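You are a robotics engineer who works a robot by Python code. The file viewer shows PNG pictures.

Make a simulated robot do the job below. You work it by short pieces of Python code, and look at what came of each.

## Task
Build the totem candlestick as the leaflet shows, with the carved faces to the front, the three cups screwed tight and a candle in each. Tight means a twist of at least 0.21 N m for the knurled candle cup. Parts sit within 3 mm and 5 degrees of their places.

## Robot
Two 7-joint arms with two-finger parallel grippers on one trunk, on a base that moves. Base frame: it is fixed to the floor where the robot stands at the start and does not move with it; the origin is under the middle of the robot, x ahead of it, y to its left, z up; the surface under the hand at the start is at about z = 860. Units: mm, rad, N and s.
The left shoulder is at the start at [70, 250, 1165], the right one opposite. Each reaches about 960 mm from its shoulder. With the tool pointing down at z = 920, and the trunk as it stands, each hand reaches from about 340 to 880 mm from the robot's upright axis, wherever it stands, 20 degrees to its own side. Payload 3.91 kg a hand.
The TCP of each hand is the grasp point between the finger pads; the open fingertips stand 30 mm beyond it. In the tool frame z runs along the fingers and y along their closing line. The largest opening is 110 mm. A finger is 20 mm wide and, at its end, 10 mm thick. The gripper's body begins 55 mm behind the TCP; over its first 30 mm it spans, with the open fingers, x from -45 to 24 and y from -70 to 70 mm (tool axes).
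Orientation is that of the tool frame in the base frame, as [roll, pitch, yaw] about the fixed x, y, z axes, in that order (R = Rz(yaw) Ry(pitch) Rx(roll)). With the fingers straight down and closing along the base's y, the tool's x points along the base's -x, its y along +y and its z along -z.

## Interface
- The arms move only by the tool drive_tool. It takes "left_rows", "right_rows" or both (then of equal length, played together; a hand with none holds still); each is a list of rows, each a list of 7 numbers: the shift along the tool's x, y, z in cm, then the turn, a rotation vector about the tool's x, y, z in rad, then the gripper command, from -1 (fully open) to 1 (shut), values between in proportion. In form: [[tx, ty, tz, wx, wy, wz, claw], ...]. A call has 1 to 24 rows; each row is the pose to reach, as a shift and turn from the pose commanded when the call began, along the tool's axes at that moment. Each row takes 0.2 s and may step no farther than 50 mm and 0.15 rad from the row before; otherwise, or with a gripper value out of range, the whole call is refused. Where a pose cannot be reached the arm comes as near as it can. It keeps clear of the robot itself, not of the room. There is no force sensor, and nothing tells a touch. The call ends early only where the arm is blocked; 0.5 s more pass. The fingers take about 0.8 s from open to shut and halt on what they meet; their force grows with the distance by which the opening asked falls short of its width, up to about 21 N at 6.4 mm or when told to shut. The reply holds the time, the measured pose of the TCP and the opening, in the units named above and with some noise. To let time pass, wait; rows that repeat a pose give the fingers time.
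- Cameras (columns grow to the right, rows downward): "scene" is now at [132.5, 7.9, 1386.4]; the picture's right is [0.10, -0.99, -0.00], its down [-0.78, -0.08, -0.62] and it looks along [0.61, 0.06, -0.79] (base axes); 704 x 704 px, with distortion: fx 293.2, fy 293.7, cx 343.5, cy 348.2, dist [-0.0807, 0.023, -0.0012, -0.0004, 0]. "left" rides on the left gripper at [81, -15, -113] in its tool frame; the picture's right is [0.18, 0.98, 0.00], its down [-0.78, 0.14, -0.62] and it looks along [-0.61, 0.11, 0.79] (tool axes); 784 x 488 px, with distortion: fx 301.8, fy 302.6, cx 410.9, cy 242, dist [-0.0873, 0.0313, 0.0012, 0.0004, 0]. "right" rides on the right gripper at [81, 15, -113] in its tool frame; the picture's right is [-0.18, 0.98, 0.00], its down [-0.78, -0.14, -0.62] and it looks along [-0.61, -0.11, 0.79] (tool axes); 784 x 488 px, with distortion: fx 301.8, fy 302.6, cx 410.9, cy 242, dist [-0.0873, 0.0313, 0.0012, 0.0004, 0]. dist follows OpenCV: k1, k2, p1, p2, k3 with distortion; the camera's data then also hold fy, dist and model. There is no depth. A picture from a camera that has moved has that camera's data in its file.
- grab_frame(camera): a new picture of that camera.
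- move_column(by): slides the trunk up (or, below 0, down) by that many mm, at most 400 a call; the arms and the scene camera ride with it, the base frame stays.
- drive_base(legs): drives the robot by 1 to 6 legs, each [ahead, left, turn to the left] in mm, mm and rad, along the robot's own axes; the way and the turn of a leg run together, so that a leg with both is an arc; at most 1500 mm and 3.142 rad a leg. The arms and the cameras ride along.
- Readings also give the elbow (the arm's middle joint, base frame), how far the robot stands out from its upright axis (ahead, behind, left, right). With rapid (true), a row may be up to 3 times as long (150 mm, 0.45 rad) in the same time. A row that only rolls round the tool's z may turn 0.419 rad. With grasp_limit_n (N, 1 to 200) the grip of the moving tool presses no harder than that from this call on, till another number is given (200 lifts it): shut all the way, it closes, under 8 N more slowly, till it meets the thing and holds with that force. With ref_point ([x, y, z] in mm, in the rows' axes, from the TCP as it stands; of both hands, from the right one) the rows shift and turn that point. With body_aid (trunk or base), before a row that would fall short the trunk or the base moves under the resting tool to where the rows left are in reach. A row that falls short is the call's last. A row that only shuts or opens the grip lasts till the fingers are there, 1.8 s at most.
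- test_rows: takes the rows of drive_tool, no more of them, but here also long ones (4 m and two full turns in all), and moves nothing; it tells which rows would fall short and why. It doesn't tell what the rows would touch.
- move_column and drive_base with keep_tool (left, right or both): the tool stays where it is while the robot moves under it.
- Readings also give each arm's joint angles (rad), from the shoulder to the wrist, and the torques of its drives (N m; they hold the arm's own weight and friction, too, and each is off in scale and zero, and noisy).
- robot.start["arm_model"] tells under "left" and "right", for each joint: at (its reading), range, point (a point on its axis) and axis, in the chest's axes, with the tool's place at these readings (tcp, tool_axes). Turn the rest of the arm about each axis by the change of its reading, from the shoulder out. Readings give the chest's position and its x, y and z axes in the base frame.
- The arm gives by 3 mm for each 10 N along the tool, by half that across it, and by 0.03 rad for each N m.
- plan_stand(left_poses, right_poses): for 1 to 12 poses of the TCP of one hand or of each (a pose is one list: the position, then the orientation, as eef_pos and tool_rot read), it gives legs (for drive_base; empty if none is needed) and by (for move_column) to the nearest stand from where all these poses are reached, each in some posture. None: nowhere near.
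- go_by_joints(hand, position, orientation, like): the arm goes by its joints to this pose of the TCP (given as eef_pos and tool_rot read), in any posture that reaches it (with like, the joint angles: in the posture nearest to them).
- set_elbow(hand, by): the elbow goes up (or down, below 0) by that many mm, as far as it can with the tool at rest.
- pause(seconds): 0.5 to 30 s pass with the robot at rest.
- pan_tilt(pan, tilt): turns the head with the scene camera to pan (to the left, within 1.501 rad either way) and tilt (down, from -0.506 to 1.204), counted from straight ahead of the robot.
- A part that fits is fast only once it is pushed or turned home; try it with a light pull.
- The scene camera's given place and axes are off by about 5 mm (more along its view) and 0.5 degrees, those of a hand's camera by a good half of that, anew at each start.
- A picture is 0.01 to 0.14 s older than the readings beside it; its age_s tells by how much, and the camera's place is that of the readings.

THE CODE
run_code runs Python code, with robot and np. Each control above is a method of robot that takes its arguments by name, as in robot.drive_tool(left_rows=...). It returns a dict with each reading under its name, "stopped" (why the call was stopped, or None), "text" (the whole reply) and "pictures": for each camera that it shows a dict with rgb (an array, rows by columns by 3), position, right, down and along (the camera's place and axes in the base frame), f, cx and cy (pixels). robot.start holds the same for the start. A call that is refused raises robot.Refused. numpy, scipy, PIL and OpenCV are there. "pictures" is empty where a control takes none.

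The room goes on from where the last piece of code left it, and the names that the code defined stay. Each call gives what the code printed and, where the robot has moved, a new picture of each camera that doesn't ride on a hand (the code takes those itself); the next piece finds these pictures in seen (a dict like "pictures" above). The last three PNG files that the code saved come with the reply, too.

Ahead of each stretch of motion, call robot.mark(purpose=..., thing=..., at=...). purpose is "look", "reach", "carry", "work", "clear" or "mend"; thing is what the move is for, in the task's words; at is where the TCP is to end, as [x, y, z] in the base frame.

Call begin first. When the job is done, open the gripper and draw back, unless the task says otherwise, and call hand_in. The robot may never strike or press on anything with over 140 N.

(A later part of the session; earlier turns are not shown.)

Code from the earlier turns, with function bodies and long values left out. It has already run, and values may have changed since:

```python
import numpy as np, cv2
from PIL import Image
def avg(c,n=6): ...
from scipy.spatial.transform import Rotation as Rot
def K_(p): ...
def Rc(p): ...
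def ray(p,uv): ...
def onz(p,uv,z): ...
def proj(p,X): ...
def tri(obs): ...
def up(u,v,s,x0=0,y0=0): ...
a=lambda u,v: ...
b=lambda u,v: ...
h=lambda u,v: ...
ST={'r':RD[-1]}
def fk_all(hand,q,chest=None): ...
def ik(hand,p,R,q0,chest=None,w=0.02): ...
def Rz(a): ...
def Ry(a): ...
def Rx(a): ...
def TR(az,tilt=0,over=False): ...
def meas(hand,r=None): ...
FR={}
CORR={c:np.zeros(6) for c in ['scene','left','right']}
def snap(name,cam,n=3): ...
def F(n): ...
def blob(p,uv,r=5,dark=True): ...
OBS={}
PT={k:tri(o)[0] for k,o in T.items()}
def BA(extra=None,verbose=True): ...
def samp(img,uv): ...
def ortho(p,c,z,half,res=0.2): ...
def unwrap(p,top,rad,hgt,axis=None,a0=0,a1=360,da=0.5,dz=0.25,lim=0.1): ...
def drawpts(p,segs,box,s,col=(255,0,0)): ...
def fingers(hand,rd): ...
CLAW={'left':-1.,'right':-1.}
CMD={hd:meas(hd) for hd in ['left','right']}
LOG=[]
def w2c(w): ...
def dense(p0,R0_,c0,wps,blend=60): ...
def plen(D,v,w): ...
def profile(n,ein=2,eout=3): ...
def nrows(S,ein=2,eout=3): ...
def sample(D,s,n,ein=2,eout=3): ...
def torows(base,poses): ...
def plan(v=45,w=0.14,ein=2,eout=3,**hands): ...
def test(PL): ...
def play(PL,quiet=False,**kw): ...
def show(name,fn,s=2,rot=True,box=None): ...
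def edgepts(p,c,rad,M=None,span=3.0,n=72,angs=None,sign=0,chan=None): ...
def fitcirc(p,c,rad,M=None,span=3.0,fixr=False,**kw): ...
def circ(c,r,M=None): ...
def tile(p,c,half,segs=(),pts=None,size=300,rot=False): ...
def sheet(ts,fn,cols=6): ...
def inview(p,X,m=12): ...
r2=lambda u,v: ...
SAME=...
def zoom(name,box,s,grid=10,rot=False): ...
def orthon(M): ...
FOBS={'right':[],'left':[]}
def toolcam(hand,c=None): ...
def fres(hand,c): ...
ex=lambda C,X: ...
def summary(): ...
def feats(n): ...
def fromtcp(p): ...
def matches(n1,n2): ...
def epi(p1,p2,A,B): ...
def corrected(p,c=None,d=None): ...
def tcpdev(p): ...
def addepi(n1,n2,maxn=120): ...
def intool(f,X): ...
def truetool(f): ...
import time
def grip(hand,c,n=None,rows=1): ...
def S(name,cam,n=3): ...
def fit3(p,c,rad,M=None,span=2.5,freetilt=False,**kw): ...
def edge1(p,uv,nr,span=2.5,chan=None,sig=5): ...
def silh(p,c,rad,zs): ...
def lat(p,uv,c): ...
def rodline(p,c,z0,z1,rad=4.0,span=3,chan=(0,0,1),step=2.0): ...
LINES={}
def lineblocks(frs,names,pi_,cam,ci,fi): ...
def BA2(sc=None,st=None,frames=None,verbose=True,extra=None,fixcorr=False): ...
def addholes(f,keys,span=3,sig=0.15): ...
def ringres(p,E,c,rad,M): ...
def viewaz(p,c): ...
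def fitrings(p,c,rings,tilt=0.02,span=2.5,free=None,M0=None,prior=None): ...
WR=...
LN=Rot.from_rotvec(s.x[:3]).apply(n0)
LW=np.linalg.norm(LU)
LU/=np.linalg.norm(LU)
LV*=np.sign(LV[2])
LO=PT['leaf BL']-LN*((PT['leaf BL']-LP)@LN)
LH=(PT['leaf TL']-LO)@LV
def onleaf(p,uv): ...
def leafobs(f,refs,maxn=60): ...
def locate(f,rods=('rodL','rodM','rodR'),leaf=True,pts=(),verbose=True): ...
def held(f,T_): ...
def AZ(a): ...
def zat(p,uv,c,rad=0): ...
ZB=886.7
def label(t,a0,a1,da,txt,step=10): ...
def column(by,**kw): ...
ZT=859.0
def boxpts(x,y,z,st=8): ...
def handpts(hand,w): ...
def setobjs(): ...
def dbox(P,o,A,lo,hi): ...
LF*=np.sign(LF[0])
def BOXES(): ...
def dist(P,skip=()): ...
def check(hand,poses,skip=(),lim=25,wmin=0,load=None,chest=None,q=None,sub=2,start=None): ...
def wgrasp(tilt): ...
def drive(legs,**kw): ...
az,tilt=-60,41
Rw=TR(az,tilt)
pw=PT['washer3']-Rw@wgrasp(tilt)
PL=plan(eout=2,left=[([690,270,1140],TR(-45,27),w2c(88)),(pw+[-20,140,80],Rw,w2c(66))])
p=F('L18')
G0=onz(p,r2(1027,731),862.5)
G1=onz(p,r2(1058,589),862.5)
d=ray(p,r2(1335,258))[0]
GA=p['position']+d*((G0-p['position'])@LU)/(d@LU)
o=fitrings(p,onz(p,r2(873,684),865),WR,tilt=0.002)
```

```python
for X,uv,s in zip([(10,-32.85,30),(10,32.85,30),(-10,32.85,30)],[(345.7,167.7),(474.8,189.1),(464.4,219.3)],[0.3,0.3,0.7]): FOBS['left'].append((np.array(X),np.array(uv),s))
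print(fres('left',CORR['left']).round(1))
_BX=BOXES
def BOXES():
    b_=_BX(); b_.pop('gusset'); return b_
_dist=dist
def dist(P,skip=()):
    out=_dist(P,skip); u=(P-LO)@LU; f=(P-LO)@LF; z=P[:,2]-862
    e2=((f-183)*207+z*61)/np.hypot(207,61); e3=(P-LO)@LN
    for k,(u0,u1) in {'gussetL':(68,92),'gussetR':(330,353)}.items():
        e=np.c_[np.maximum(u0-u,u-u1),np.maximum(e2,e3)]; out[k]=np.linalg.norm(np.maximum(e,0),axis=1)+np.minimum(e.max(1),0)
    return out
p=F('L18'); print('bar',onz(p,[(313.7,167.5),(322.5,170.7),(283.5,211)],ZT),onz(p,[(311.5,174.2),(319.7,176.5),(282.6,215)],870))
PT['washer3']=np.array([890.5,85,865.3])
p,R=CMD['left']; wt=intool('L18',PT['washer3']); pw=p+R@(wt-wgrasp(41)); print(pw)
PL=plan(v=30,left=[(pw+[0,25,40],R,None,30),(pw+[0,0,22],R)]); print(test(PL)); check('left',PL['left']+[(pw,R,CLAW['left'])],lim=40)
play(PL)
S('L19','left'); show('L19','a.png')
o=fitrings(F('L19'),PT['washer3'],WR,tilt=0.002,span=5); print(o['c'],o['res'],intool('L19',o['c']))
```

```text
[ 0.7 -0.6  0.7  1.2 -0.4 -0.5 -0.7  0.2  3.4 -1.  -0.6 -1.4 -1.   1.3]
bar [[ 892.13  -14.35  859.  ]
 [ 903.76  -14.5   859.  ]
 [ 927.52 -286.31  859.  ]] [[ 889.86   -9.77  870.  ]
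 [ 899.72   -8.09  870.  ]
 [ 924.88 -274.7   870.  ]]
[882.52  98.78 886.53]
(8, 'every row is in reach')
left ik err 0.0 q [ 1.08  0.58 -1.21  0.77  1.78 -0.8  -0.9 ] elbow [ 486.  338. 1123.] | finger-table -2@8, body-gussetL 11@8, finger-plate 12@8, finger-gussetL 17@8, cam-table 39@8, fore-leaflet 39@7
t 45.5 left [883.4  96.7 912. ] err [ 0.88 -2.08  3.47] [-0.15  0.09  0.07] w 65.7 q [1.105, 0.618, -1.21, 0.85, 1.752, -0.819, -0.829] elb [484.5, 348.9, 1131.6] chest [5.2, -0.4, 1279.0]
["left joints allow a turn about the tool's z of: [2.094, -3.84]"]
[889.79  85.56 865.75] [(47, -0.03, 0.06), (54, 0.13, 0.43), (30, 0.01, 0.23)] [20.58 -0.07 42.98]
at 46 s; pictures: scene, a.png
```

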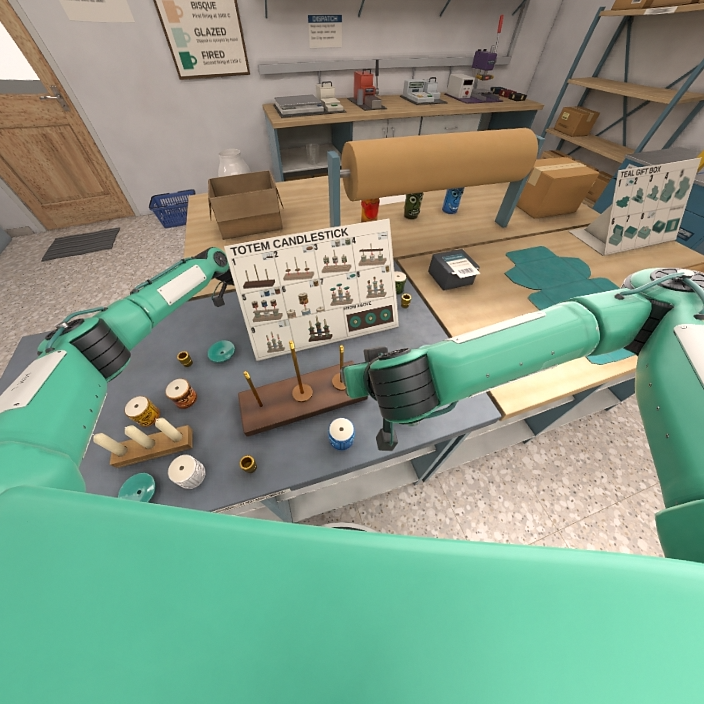

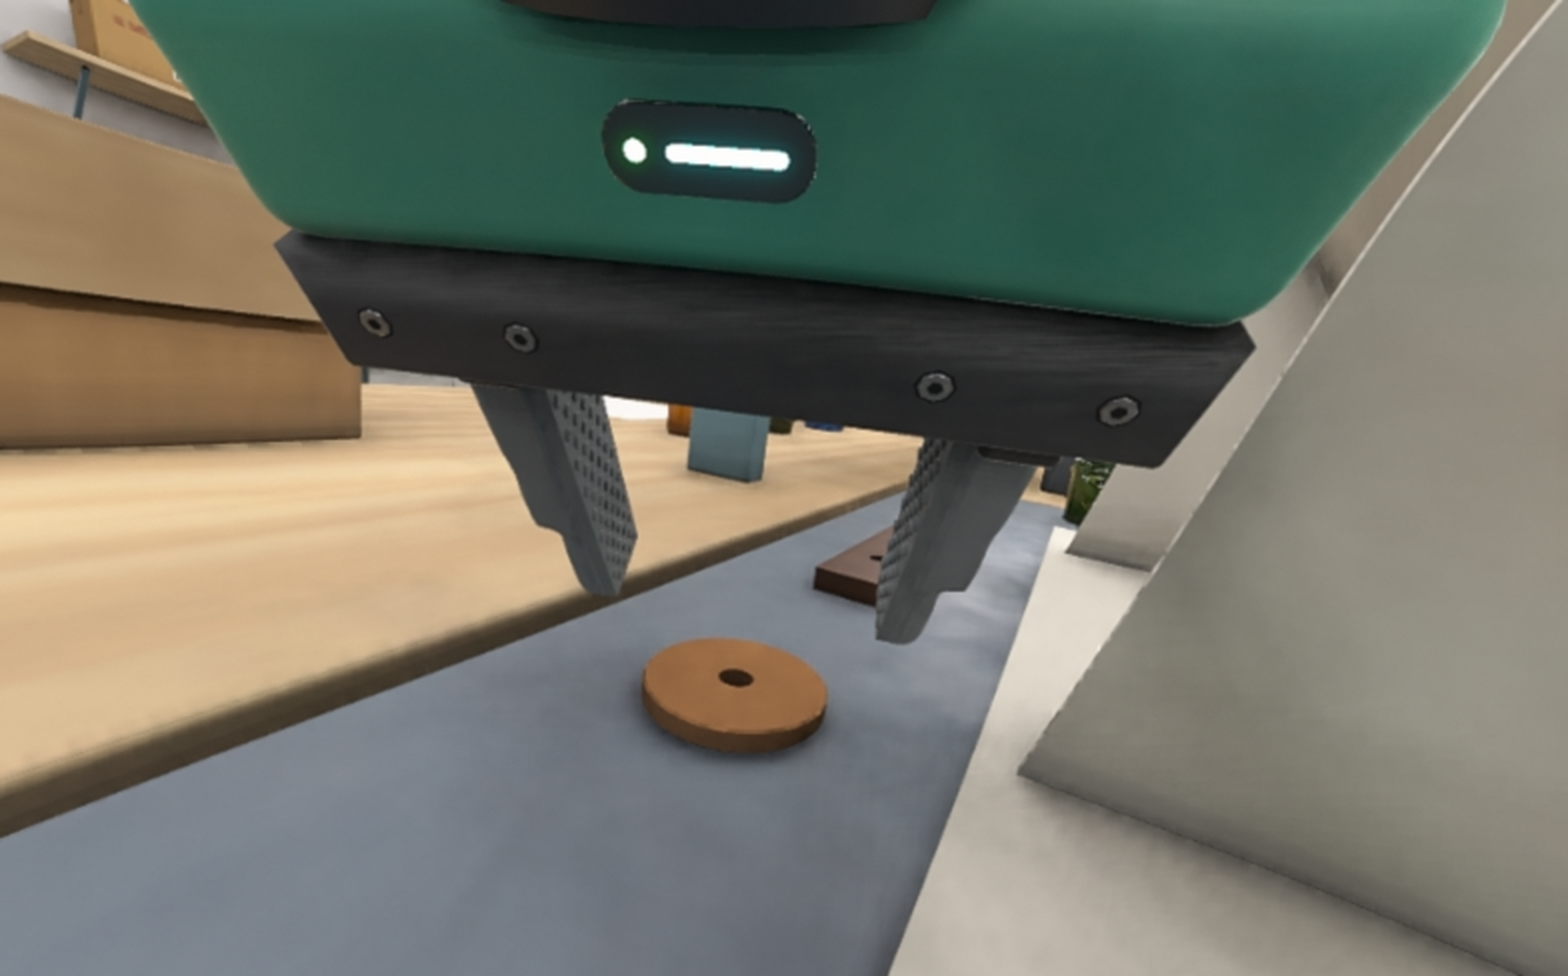

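```python
OBS[('L19','washer3')]=(proj(F('L19'),o['c']),0.12)
p,R=CMD['left']; wt=intool('L19',o['c'])
play(plan(v=12,ein=1,eout=1,left=[(p+R@(wt-wgrasp(41)),R)]))
r=grip('left',1,10); assert 45<r['left_gripper_width']<49
S('L20','left'); WT=wgrasp(41)
Rp=TR(-22,41); hov=PT['rodL top']+[0,0,6+16]-Rp@WT
p0=CMD['left'][0]
robot.mark(purpose='carry',thing='washer onto the left rod',at=np.r_[hov[:2],ZB+30].round().tolist())
PL=plan(left=[(p0+[0,15,35],R,None,25),(p0+[-15,150,95],R,None,60),([700,275,1060],TR(-45,41),None,100),(hov+[40,70,15],TR(-27,41),None,50),(hov,Rp)])
print(hov,test(PL)); check('left',PL['left'],wmin=47,lim=40)
```

```text
t 46.5 left [883.   96.5 889.9] err [ 0.27 -1.79  2.7 ] [-0.18  0.03  0.05] w 65.5 q [1.075, 0.592, -1.192, 0.805, 1.761, -0.803, -0.876] elb [481.0, 341.6, 1124.0] chest [5.2, -0.5, 1279.0]
["left joints allow a turn about the tool's z of: [2.094, -4.014]"]
t 48.1 left [883.2  96.7 889.9] err [ 0.47 -1.59  2.7 ] [-0.16 -0.12  0.17] w 47.2 q [1.075, 0.59, -1.189, 0.801, 1.758, -0.803, -0.878] elb [482.6, 337.9, 1120.4] chest [4.9, -0.5, 1279.0]
["left joints allow a turn about the tool's z of: [2.094, -4.014]"]
[ 469.37  112.37 1073.41] (17, 'left hand would fall short: row 14, 15, 16, 17 (row 14: joint 4 at its end (1 is at the shoulder); short by 19.0 mm and 0.017 rad; the last pose is in reach with the trunk moved by 100.0 mm; with body_aid the robot looks for a place from which the rows are in reach)')
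left ik err 29.6 q [ 1.29  1.15 -1.49  2.51  0.77 -1.36  1.31] elbow [ 399.  519. 1230.] | finger-table 6@0, body-gussetL 14@0, finger-rodL 21@15, finger-plate 23@0, finger-gussetL 29@0
at 48 s; pictures: scene
```

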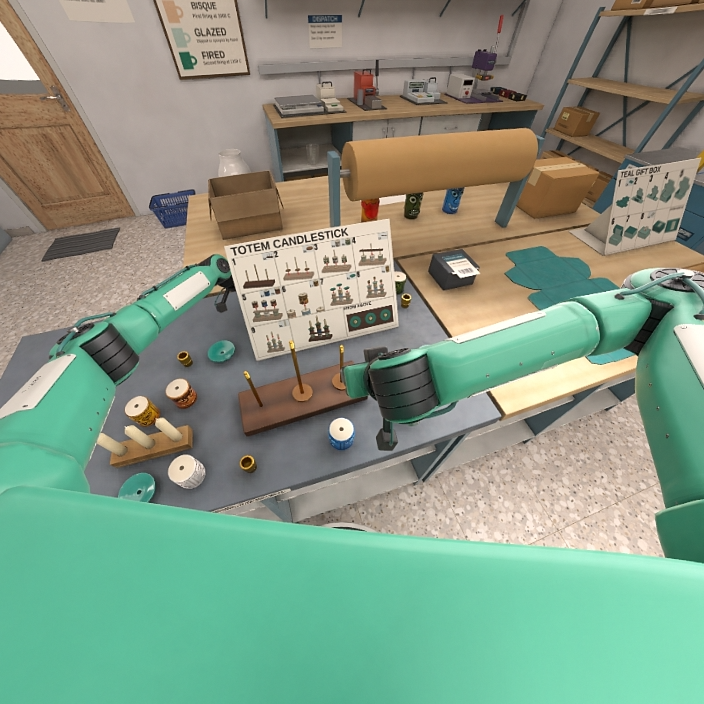

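```python
for az in (-50,-58):
    Rp=TR(az,41); hov=PT['rodL top']+[0,0,6+16]-Rp@WT
    PL=plan(left=[(p0+[0,15,35],R,None,25),(p0+[-15,150,95],R,None,60),([700,255,1060],R,None,100),(hov+[50,50,15],Rp,None,50),(hov,Rp)])
    PD={'left':PL['left']+[(hov-[0,0,z],Rp,1) for z in (50,100,156)]}
    print(hov,test(PD)); check('left',PD['left'],wmin=47,lim=40)
```

```text
[ 472.82  117.12 1073.41] (20, 'left hand would fall short: row 16, 17 (row 16: joint 4 at its end (1 is at the shoulder); short by 10.0 mm and 0.0 rad; another posture of the arm reaches the last pose; with body_aid the robot looks for a place from which the rows are in reach)')
left ik err 7.4 q [ 0.68  1.26 -1.38  2.34  0.38 -0.73  0.84] elbow [ 323.  559. 1172.] | finger-base 2@19, finger-table 6@0, body-rodL 10@19, body-gussetL 14@0, cam-white 19@19, finger-rodL 19@17, finger-plate 23@0, finger-gussetL 29@0
[ 474.19  118.11 1073.41] (20, 'every row is in reach')
left ik err 0.0 q [ 0.67  1.28 -1.34  2.31  0.56 -0.63  0.58] elbow [ 318.  564. 1177.] | finger-base 2@19, finger-table 6@0, body-rodL 10@19, body-gussetL 14@0, finger-rodL 19@18, cam-white 21@19, finger-plate 23@0, finger-gussetL 28@0
at 48 s; pictures: scene
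```

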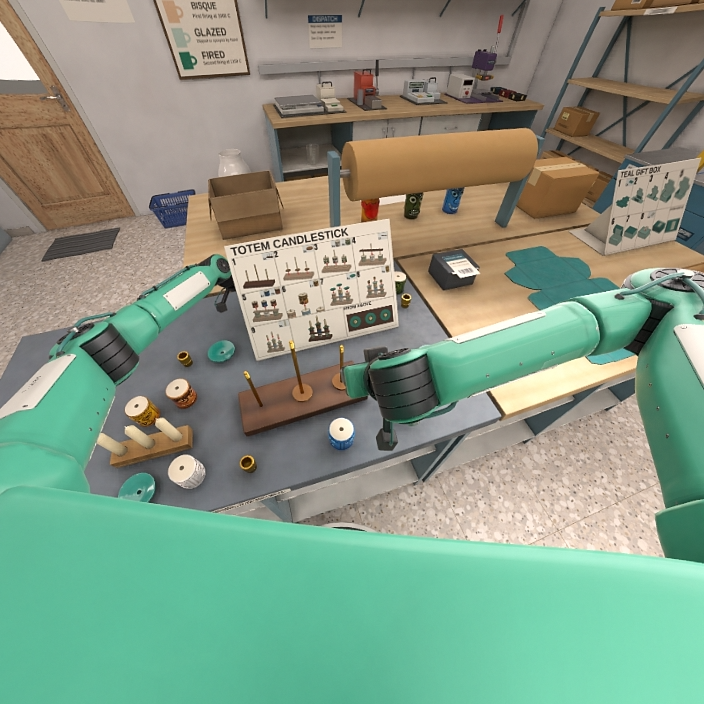

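```python
Rp=R; hov=PT['rodL top']+[0,0,6+16]-Rp@WT
PL=plan(left=[(p0+[0,15,35],R,None,25),(p0+[-15,150,95],R,None,60),([700,255,1060],R,None,100),(hov+[50,50,15],Rp,None,50),(hov,Rp)])
play(PL)
PT['rodM top'][2]=1082.0
S('L21','left'); locate('L21'); o=fitrings(F('L21'),held('L21',WT),WR,tilt=0.05); print(intool('L21',o['c']),o['lean'],o['res'],o['c']-PT['rodL top'])
S('R21','right'); locate('R21'); S('S21','scene'); locate('S21')
show('L21','a.png'); sheet([tile(F('L21'),o['c'],35,o['segs']+[PT['rodL top']],o['E'],600,True),tile(F('R21'),o['c'],35,o['segs']+[PT['rodL top']],None,600,True),tile(F('S21'),o['c'],40,o['segs']+[PT['rodL top']],None,600)],'b.png')
```

```text
t 52.1 left [ 474.   114.9 1073.7] err [-0.55 -3.43  0.29] [-0.18 -0.08  0.18] w 47.5 q [0.998, 1.401, -1.21, 2.503, 1.075, -0.848, 0.422] elb [312.9, 580.7, 1241.3] chest [3.9, 0.8, 1281.0]
["left joints allow a turn about the tool's z of: [3.491, -2.618]"]
L21 leaf 81 0.08 {'rodL': (37, -0.01), 'rodM': (53, 0.05)} vs tcp [ 0.24 -0.01  0.01] [1.14 0.72 0.22] sd [0.1  0.16 0.24]
[ 5.71  0.18 27.79] [ 0.21 -0.08] [(47, -0.04, 0.32), (54, 0.02, 0.17), (30, -0.01, 0.08)] [ 1.75 -3.97 21.96]
R21 leaf 78 0.07 {'rodL': (49, -0.02), 'rodM': (83, -0.03), 'rodR': (41, 0.01)} vs tcp [ 0.   -0.01  0.01] [ 1.3   0.71 -0.19] sd [0.12 0.12 0.25]
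S21 leaf 50 0.04 {'rodL': (55, -0.06), 'rodM': (79, -0.1), 'rodR': (24, -0.04)} vs tcp [0.01 0.   0.  ] [-0.01  0.24 -0.01] sd [0.23 0.21 0.23]
at 52 s; pictures: scene, a.png, b.png
```

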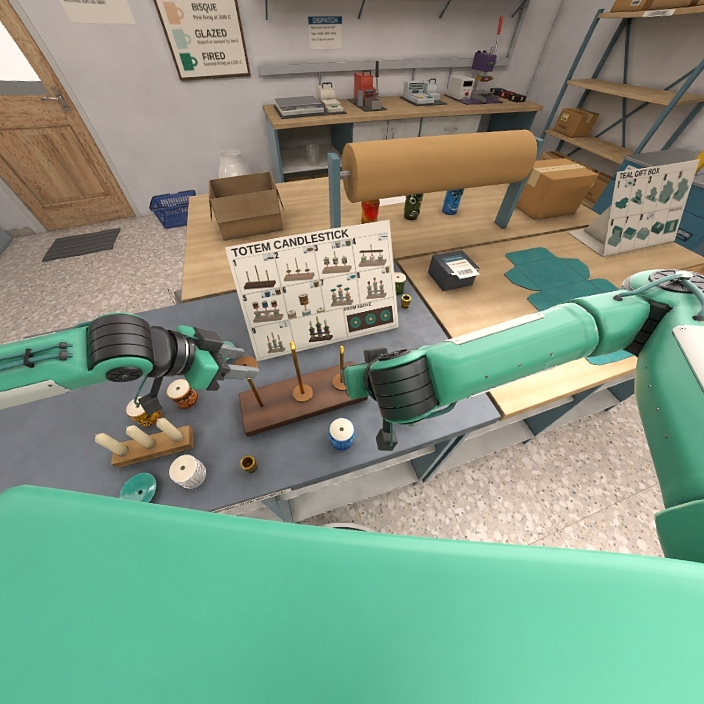

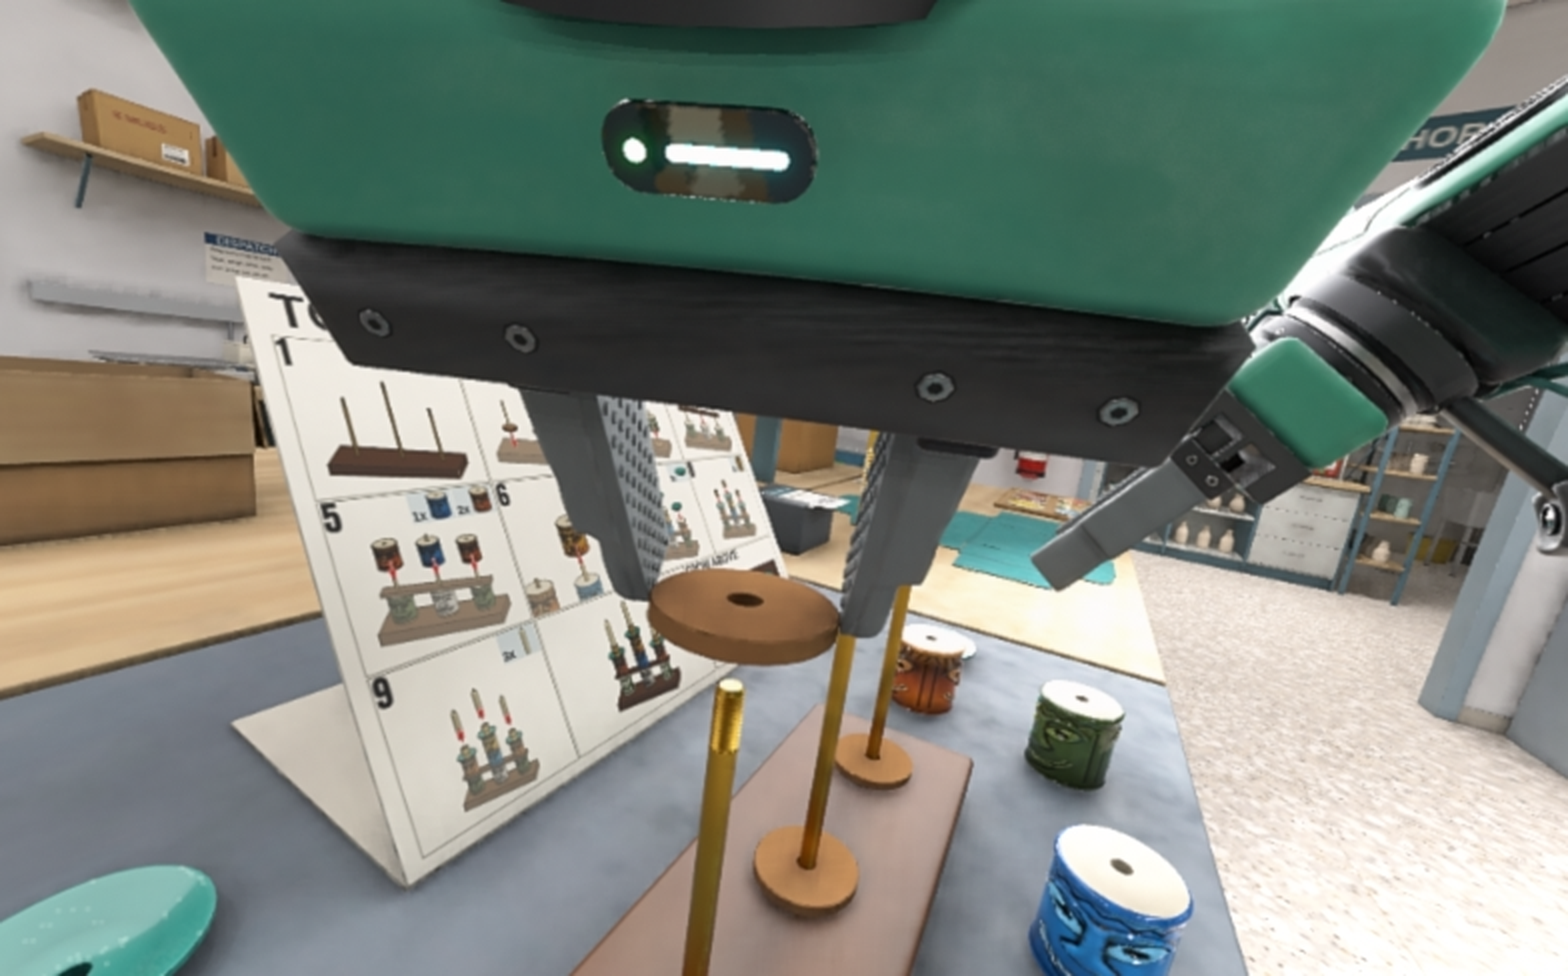

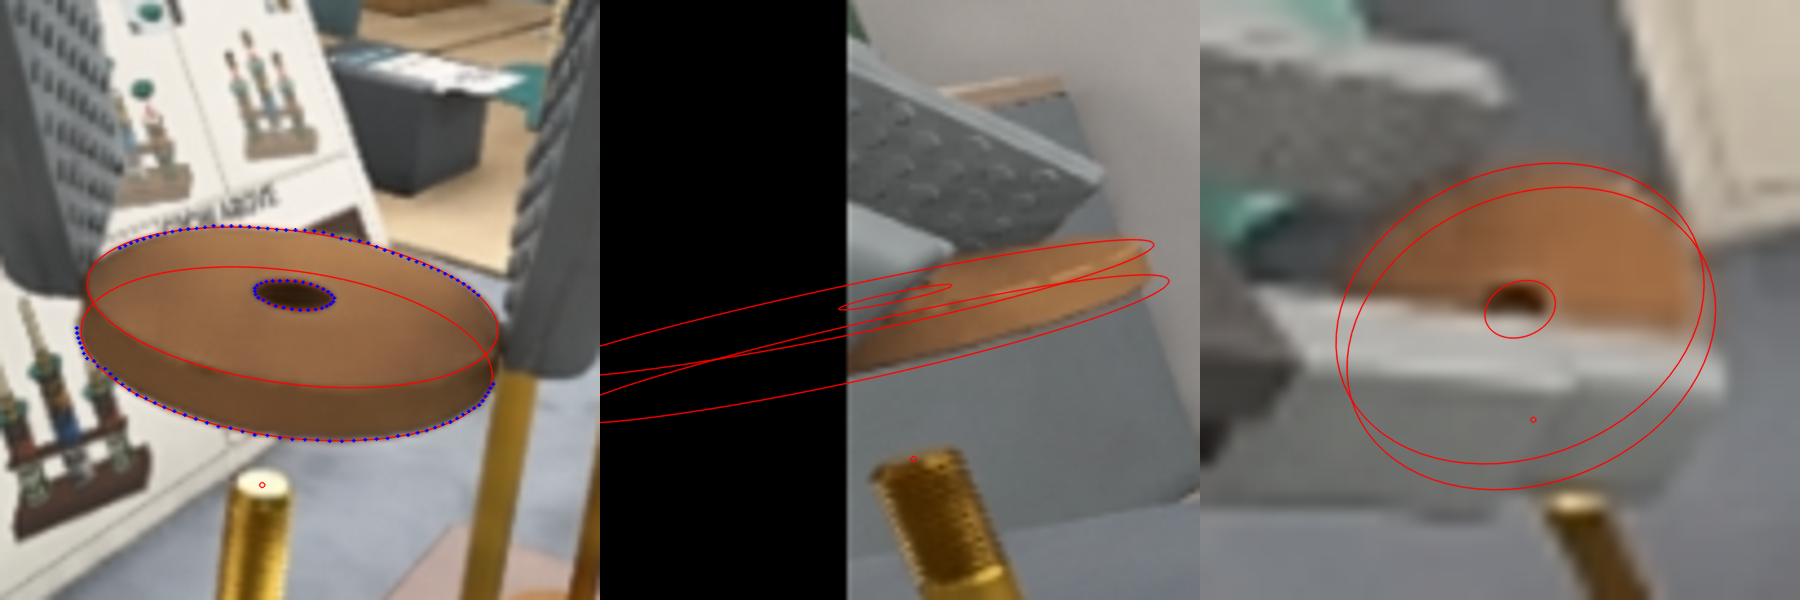

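```python
addholes('L17',['redL top','yellow top','dishL1 hole','cupL1 top','redR top','dishR hole']); addholes('L21',['redR top','green1 top','blue top'])
addholes('S17',['redL top','yellow top','dishL1 hole','blue top','white top','dishL2 hole','cupM top','cupL1 top']); addholes('R17',['redR top','dishR hole','cupR top','dishL1 hole'])
for f in ['L17','L21','R17','S17']:
    for k,o_ in FR[f]['lines'].items(): LINES[(f,k)]=o_
# leaflet matches become pairs of picture points
def addleaf(f,ref,maxn=50):
    XS,US=leafobs(f,[ref])
    if len(XS)<6: return 0
    i=np.linspace(0,len(XS)-1,min(len(XS),maxn)).astype(int); LEAFM[(f,ref)]=(US[i],np.atleast_2d(proj(F(ref),XS[i]))); return len(XS)
LEAFM={}
for pr in [('L21','R6'),('L21','R1'),('L21','R12'),('L17','R12'),('L17','R1'),('L16','R12'),('L0','R12'),('L0','R2'),('R12','R6'),('R16','R6'),('R17','R6'),('R1','R6'),('R2','R6'),('R3','R2'),('R0','R6'),('S0','R6'),('S17','R12'),('R9','R6'),('R15','R12'),('R17','R2'),('R12','R1')]: print(pr,addleaf(*pr),end=' ')
# three points carry the leaflet's plane
for k,X in {'pl0':LO,'pl1':LO+LU*LW,'pl2':LO+LU*LW/2+LV*LH}.items():
    PT[k]=X.copy()
    for f in ['S0','R6']: OBS[(f,k)]=(proj(F(f),X),30.0)
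def leafblocks(frs,names,pi_,cam,ci,fi):
    out=[]; idx=pi_('pl0')+pi_('pl1')+pi_('pl2')
    for (f,g),(A,B) in LEAFM.items():
        if f not in frs or g not in frs: continue
        def fn(x,f=f,g=g,A=A,B=B):
            P=x[idx].reshape(3,3); n=np.cross(P[1]-P[0],P[2]-P[0]); q=cam(g,x); d=ray(q,B); X=q['position']+d*(((P[0]-q['position'])@n)/(d@n))[:,None]
            return ((proj(cam(f,x),X)-A)/0.2).ravel()
        out.append((fn,ci(f)+fi(f)+ci(g)+fi(g)+idx,True))
    P0=np.array([PT[k] for k in('pl0','pl1','pl2')])
    out.append((lambda x:((x[idx].reshape(3,3)-P0)@np.c_[LU,LV]).ravel()/0.1,idx,False))
    return out
def fullBA(verbose=True):
    global LO,LN,LU,LV
    BA2(extra=leafblocks,verbose=verbose)
    n=np.cross(PT['pl1']-PT['pl0'],PT['pl2']-PT['pl0']); n/=np.linalg.norm(n); LN=n*np.sign(n@LN); LO=PT['pl0'].copy(); LU=PT['pl1']-PT['pl0']; LU/=np.linalg.norm(LU); LV=np.cross(LN,LU); LV*=np.sign(LV[2])
    PT['rodM top'][2]=PT['rodR top'][2]+55
print(); t0=time.time(); fullBA(['L0','L6','L16','L17','L21','R6','R12','R17']); print(time.time()-t0,LN,LU)
locate('R21'); locate('S21')
o=fitrings(F('L21'),held('L21',WT),WR,tilt=0.05); print(intool('L21',o['c']),o['lean'],o['res'],o['c']-PT['rodL top'])
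sheet([tile(F('L21'),o['c'],35,o['segs']+[PT['rodL top']],o['E'],600,True),tile(F('R21'),o['c'],35,o['segs']+[PT['rodL top']],None,600,True),tile(F('S21'),o['c'],40,o['segs']+[PT['rodL top']],None,600)],'b.png')
```

```text
L17 redL top [-0.42  0.17] 4.24 | L17 yellow top [-0.82  0.46] 4.3 | L17 dishL1 hole [-0.27  0.02] 4.28 | L17 cupL1 top [-0.35 -0.02] 10.29 | L17 redR top [0.06 0.01] 4.1 | L17 dishR hole [0.13 0.08] 4.11 | 
L21 redR top [-0.09  0.  ] 4.63 | L21 green1 top [0.14 0.16] 4.22 | L21 blue top [-0.91  1.12] 4.35 | 
S17 redL top [0.09 0.02] 4.2 | S17 yellow top [0.06 0.  ] 4.23 | S17 dishL1 hole [-0.28 -0.28] 4.29 | S17 blue top [-0.04  0.07] 4.26 | S17 white top [0.03 0.02] 4.3 | S17 dishL2 hole [-0.02  0.04] 4.22 | S17 cupM top [0.03 0.08] 10.61 | S17 cupL1 top [ 0.01 -0.1 ] 9.89 | 
R17 redR top [ 0.09 -0.02] 4.25 | R17 dishR hole [ 0.05 -0.28] 4.23 | R17 dishL1 hole [-0.16 -0.04] 4.57 | 
('L21', 'R6') 34 ('L21', 'R1') 47 ('L21', 'R12') 29 ('L17', 'R12') 23 ('L17', 'R1') 33 ('L16', 'R12') 54 ('L0', 'R12') 41 ('L0', 'R2') 25 ('R12', 'R6') 65 ('R16', 'R6') 31 ('R17', 'R6') 33 ('R1', 'R6') 66 ('R2', 'R6') 48 ('R3', 'R2') 14 ('R0', 'R6') 16 ('S0', 'R6') 26 ('S17', 'R12') 24 ('R9', 'R6') 0 ('R15', 'R12') 0 ('R17', 'R2') 15 ('R12', 'R1') 58 
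cost 1642.6
scene [0.05 0.1  0.13] [ 1.67 -6.78 -1.31]
left [-0.23  0.06 -0.  ] [1.35 0.61 5.76]
right [ 0.15  0.09 -0.19] [-0.85 -0.61 -0.65]
{'washer1': [443.2, -335.7, 864.9], 'washer2': [676.1, -351.3, 864.8], 'redR top': [538.9, -241.9, 913.5], 'rodR top': [512.8, -89.4, 1026.9], 'rodM top': [496.5, 9.2, 1081.5], 'rodL top': [480.2, 107.7, 1026.8], 'dishL1 hole': [675.8, 221.2, 863.6], 'yellow top': [509.6, 390.5, 913.5]}
rod pitch 99.86604003975789
L0 vs cam [-0.05  0.04 -0.01] [0.17 0.31 1.79]  vs tcp [-0.06 -0.05  0.01] [ 0.24 -1.58 -0.64]
L16 vs cam [0.01 0.05 0.09] [ 1.43 -0.28  2.89]  vs tcp [-0.05 -0.05 -0.  ] [0.08 0.54 0.09]
L17 vs cam [-0.04 -0.04  0.05] [-0.23 -0.21  1.76]  vs tcp [0.08 0.01 0.02] [0.15 0.14 0.14]
L21 vs cam [ 0.04 -0.04  0.08] [-1.13  2.66  0.22]  vs tcp [ 0.09 -0.02 -0.02] [ 0.69  0.88 -0.17]
L6 vs cam [ 0.01  0.01 -0.02] [-0.02 -0.06  1.56]  vs tcp [-0.   -0.02  0.01] [ 0.05 -0.44  0.83]
R12 vs cam [ 0.09  0.09 -0.07] [-0.14  1.14 -0.25]  vs tcp [-0.07 -0.05 -0.05] [-0.53  0.65 -0.21]
R17 vs cam [ 0.01 -0.01 -0.05] [ 0.15  0.12 -0.36]  vs tcp [-0.   -0.02  0.  ] [ 1.18  0.56 -0.23]
R6 vs cam [0.01 0.02 0.01] [ 0.49  0.42 -0.72]  vs tcp [-0.03  0.07  0.04] [ 0.49 -1.76 -0.43]
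4.151705741882324 [-0.86 -0.11  0.5 ] [ 0.13 -0.99 -0.  ]
R21 leaf 78 0.05 {'rodL': (49, 0.01), 'rodM': (83, -0.02), 'rodR': (41, 0.0)} vs tcp [-0.02 -0.01  0.03] [ 1.21  0.49 -0.06] sd [0.12 0.12 0.25]
S21 leaf 47 0.04 {'rodL': (55, -0.01), 'rodM': (80, -0.07), 'rodR': (24, -0.02)} vs tcp [ 0. -0.  0.] [0.   0.13 0.03] sd [0.23 0.2  0.23]
[ 5.86  0.22 27.66] [ 0.2  -0.07] [(47, -0.04, 0.32), (54, 0.02, 0.17), (30, -0.01, 0.08)] [ 1.59 -3.68 21.87]
at 52 s; pictures: b.png
```

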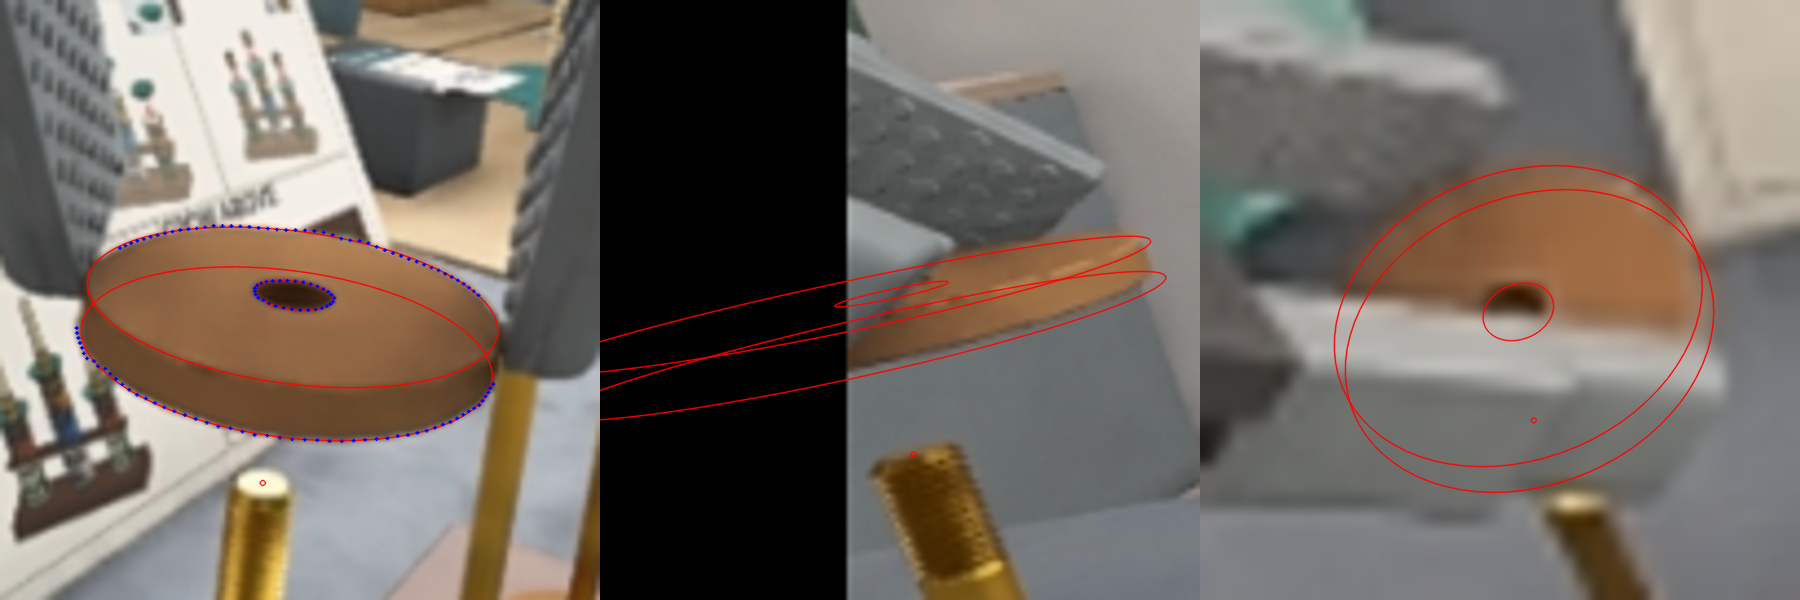

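```python
for f in ['L20']:
    o2=fitrings(F(f),held(f,WT),WR,tilt=0.005); print(f,intool(f,o2['c']),o2['lean'],o2['res'])
def sides(f,c,rad,zs,span=3,chan=None):
    p=F(f); out=[]
    for u,n in silh(p,c,rad,np.array(zs,float)):
        t,g,k=edge1(p,u,n,span,chan); out.append(np.where(k,lat(p,u+n*t[:,None],c),np.nan))
    return out
print('R16 placed',[sides('R16',PT[k],24,[889,889.7,890.4]) for k in['rodM top','rodR top']]); print('R15',sides('R15',PT['rodR top'],24,[889,889.7,890.4]))
c=held('R6',np.array([7.1,-0.06,27])); print('R6',sides('R6',c,24,c[2]-np.array([2,3,4,5])))
c=o['c']; print('R21',sides('R21',c,24,c[2]-np.array([1,1.5,2,2.5,3,3.5,4]),span=5)[1], 'rod',rodline(F('R21'),PT['rodL top'],985,1010,3.8)['m'].mean())
hs=fitcirc(F('S21'),c,4.3,span=1.2,angs=np.r_[-100:60:8],chan=(.5,.4,.1),fixr=True); print('scene hole',hs['c']-c,hs['n'])
print(viewaz(F('R21'),c),viewaz(F('L21'),c))
```

```text
L20 [ 6.61  0.17 26.34] [-0.45 -0.03] [(47, -0.02, 0.09), (42, 0.04, 0.22), (30, -0.08, 0.26)]
R16 placed [[array([22.67, 22.7 , 22.79]), array([-24.13, -24.21, -24.25])], [array([23.73, 23.8 , 23.81]), array([-23.98, -24.03, -24.01])]]
R15 [array([23.98, 24.  , 22.97]), array([-24.04, -24.02, -24.03])]
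R6 [array([23.08, 22.63, 23.9 , 24.  ]), array([-23.99, -24.  , -23.96, -23.88])]
R21 [-22.7  -22.69 -22.64 -22.61 -22.66 -22.67 -22.59] rod -0.050939788911119166
scene hole [0.55 0.99 0.  ] 20
49.00843442432759 -54.57738511711075
at 52 s; pictures: none, as the robot has not moved
```

```python
d=c-F('L21')['position']; c2=c-d/np.linalg.norm(d[:2])*1.37; WT=intool('L21',c2); print(WT,c2-PT['rodL top'])
p,R=CMD['left']; off=c2-PT['rodL top']
play(plan(v=10,ein=1,eout=1,left=[(p-off+[0,0,6+3],R)]))
S('L22','left'); locate('L22'); S('R22','right'); locate('R22'); c=held('L22',WT); off=c-PT['rodL top']
sd=sides('R22',c,24,c[2]-np.array([1.5,2,2.5,3,3.5,4]))[1]; print(off,sd)
if np.hypot(*off[:2])<1.0 and abs(np.nanmedian(sd)+24)<0.5:
    p,R=CMD['left']; play(plan(v=4,ein=1,eout=1,left=[(p-off+[0,0,1.0],R)]))
    S('L23','left'); locate('L23'); o=fitrings(F('L23'),held('L23',WT),WR,tilt=0.05); print(intool('L23',o['c']),o['lean'],held('L23',WT)-PT['rodL top'])
    Image.fromarray(zoom('L23',(350,110,470,215),8,10,True)).save('a.png')
```

```text
[ 6.54  0.09 26.37] [ 0.79 -2.57 22.4 ]
t 53.2 left [ 473.   118.1 1060. ] err [-0.76 -2.8  -0.02] [-0.08 -0.02  0.18] w 47.5 q [0.965, 1.408, -1.227, 2.498, 1.031, -0.819, 0.426] elb [307.3, 579.6, 1238.5] chest [4.1, 0.7, 1280.8]
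["left joints allow a turn about the tool's z of: [3.491, -2.618]"]
L22 leaf 74 0.04 {'rodL': (45, -0.0), 'rodM': (47, 0.01)} vs tcp [ 0.01 -0.02  0.01] [0.4  0.39 0.06] sd [0.1  0.14 0.21]
R22 leaf 78 0.04 {'rodL': (50, 0.02), 'rodM': (83, -0.03), 'rodR': (41, 0.02)} vs tcp [-0.   -0.01  0.03] [ 1.18  0.49 -0.19] sd [0.12 0.12 0.25]
[-0.47  0.14  9.07] [-23.8  -23.85 -23.84 -23.86 -23.9  -23.89]
t 54.2 left [ 475.   118.7 1053.5] err [ 0.77 -2.06  1.56] [-0.11 -0.09  0.06] w 47.5 q [0.949, 1.401, -1.236, 2.489, 1.007, -0.806, 0.429] elb [308.8, 579.9, 1237.8] chest [4.1, 0.8, 1280.8]
["left joints allow a turn about the tool's z of: [3.491, -2.618]"]
L23 leaf 68 0.05 {'rodL': (48, 0.01), 'rodM': (46, -0.01)} vs tcp [-0.   -0.01  0.1 ] [-0.69 -0.68 -0.37] sd [0.1  0.14 0.21]
[ 5.38  0.22 28.57] [-0.33 -0.22] [ 0.62 -0.22  2.17]
at 54 s; pictures: scene, a.png
```

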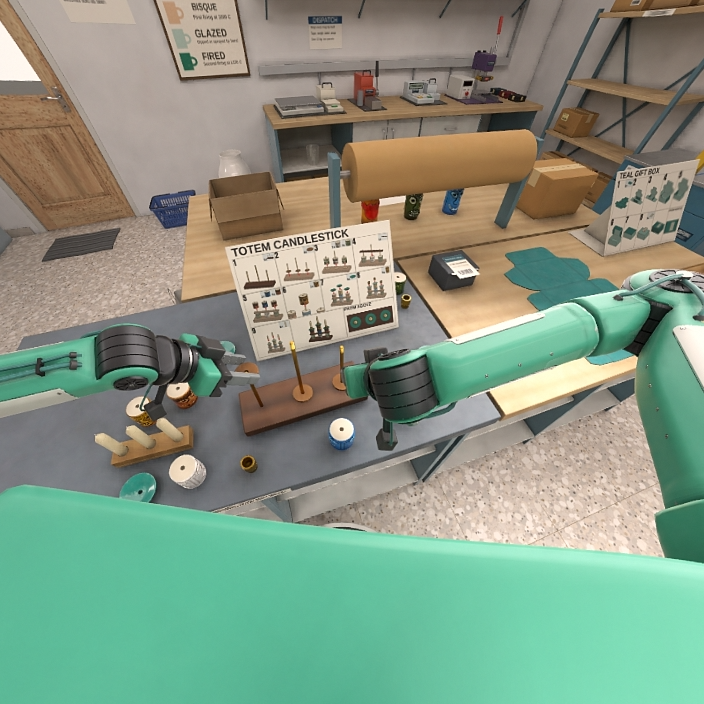

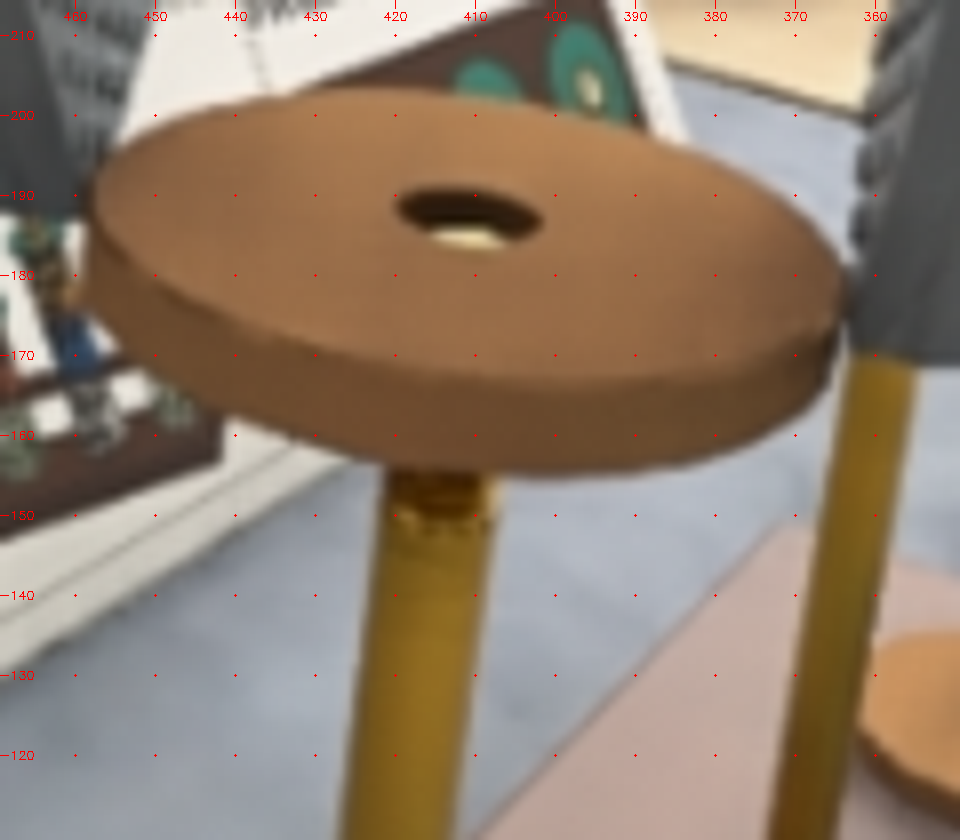

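```python
p,R=CMD['left']; hp=held('L23',WT); dz=ZB+6+0.8-hp[2]; print(dz)
play(plan(v=20,ein=1,eout=3,left=[(p+[-0.4,0.1,dz],R)]))
S('L24','left'); locate('L24'); print(held('L24',WT)-PT['rodL top'],held('L24',WT))
robot.mark(purpose='clear',thing='washer on the left rod',at=(CMD['left'][0]+[-25,35,70]).round().tolist())
grip('left',w2c(70))
S('L25','left'); show('L25','a.png')
for k in ['white top','blue top','green1 top','green2 top','redL top','redR top','yellow top','cupM top','dishL2 hole','cupR top','cupL1 top']: print(k,PT[k])
SAME[2]=['redL top','redR top','green1 top','green2 top','blue top','white top','yellow top']; SAME.pop(3)
fullBA(False); setobjs()
for k in ['white top','blue top','green1 top','green2 top','redL top','redR top','yellow top','cupM top','dishL2 hole']: print(k,PT[k])
print('rack',onz(F('S0'),[a(167,772),a(652,766),a(675,650),a(208,660)],ZT+26).round(),onz(F('S0'),[a(205,808),a(665,803)],ZT).round())
BG=np.array([0,0,17.]); BH=54.5
def bgrasp(k,az,tilt=40,h=31,over=False):
    R=TR(az,tilt,over); return np.r_[PT[k+' top'][:2],ZT+h]-R@BG,R
p=CMD['left'][0]
for az in (-55,-45,-35):
    pg,Rg=bgrasp('white',az)
    PL=plan(left=[(p+[-30,35,65],R,None,40),(pg+[-5,0,85],Rg,w2c(74),40),(pg,Rg)]); print(az,test(PL)); check('left',PL['left'],lim=25)
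```

```text
-135.50166700800264
t 56.4 left [474.2 117.1 917.8] err [ 0.37 -3.76  1.36] [-0.11 -0.09  0.06] w 47.5 q [0.719, 1.288, -1.391, 2.307, 0.576, -0.607, 0.555] elb [319.7, 562.4, 1184.0] chest [3.7, 1.4, 1280.8]
["left joints allow a turn about the tool's z of: [4.189, -3.84]"]
L24 leaf 8 0.05 {'rodL': (19, 0.01), 'rodM': (5, 0.03)} vs tcp [ 0.   -0.01  0.02] [-0.61  1.55 -0.11] sd [0.12 0.21 0.21]
[  -0.25    0.3  -133.29] [479.96 107.99 893.54]
t 56.9 left [474.4 117.  917.8] err [ 0.57 -3.86  1.36] [-0.08 -0.02  0.13] w 70.2 q [0.719, 1.288, -1.391, 2.307, 0.581, -0.607, 0.553] elb [321.4, 563.2, 1183.6] chest [3.6, 1.5, 1280.8]
["left joints allow a turn about the tool's z of: [4.189, -3.84]"]
white top [350.12 262.41 914.08]
blue top [381.2  -66.63 913.18]
green1 top [ 422.38 -230.16  913.22]
green2 top [ 855.69 -331.69  913.23]
redL top [544.09 302.7  913.5 ]
redR top [ 538.86 -241.94  913.47]
yellow top [509.65 390.54 913.49]
cupM top [348.92 137.1  895.35]
dishL2 hole [330.01 370.49 863.64]
cupR top [ 774.9  -337.35  895.33]
cupL1 top [657.7  314.71 895.36]
white top [350.38 262.73 913.38]
blue top [381.16 -66.61 913.32]
green1 top [ 422.36 -230.14  913.34]
green2 top [ 855.57 -331.67  913.33]
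redL top [544.1  302.72 913.42]
redR top [ 538.88 -241.96  913.44]
yellow top [509.65 390.57 913.4 ]
cupM top [348.91 137.09 895.35]
dishL2 hole [329.99 370.46 863.62]
rack [[391. 435. 885.]
 [412. 267. 885.]
 [459. 275. 885.]
 [437. 443. 885.]] [[392. 436. 859.]
 [412. 271. 859.]]
-55 (10, 'left hand would fall short: row 4, 5, 6, 7, 8 (row 4: joint 4 at its end (1 is at the shoulder); short by 14.0 mm and 0.0 rad; another posture of the arm reaches the last pose; with body_aid the robot looks for a place from which the rows are in reach)')
left ik err 14.6 q [ 1.12  1.79 -2.22  2.42 -0.1  -0.25  0.94] elbow [ 171.  623. 1301.] | finger-base 6@0, finger-white 7@7, finger-rack 11@9, finger-table 15@9, body-rodL 16@0, finger-candle1 18@5, cam-white 25@0
-45 (10, 'left hand would fall short: row 4, 5, 6, 7, 8, 9 (row 4: joint 4 at its end (1 is at the shoulder); short by 21.0 mm and 0.035 rad; another posture of the arm reaches the last pose; with body_aid the robot looks for a place from which the rows are in reach)')
left ik err 23.4 q [ 1.04  1.75 -2.21  2.47 -0.41 -0.43  1.37] elbow [ 187.  621. 1298.] | finger-base 6@0, finger-white 7@7, finger-rack 13@9, finger-table 15@9, body-rodL 16@0, finger-candle1 20@5
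-35 (10, 'left hand would fall short: row 4, 5, 6, 7, 8, 9, 10 (row 4: joint 4 at its end (1 is at the shoulder); short by 25.0 mm and 0.052 rad; the last pose is in reach with the trunk moved by 50.0 mm; with body_aid the robot looks for a place from which the rows are in reach)')
left ik err 32.6 q [ 0.97  1.69 -2.2   2.5  -0.5  -0.65  1.57] elbow [ 207.  618. 1290.] | finger-base 6@0, finger-white 8@7, finger-table 15@9, body-rodL 16@0, finger-rack 17@9, finger-candle1 22@5, cam-white 25@0
at 57 s; pictures: scene, a.png
```

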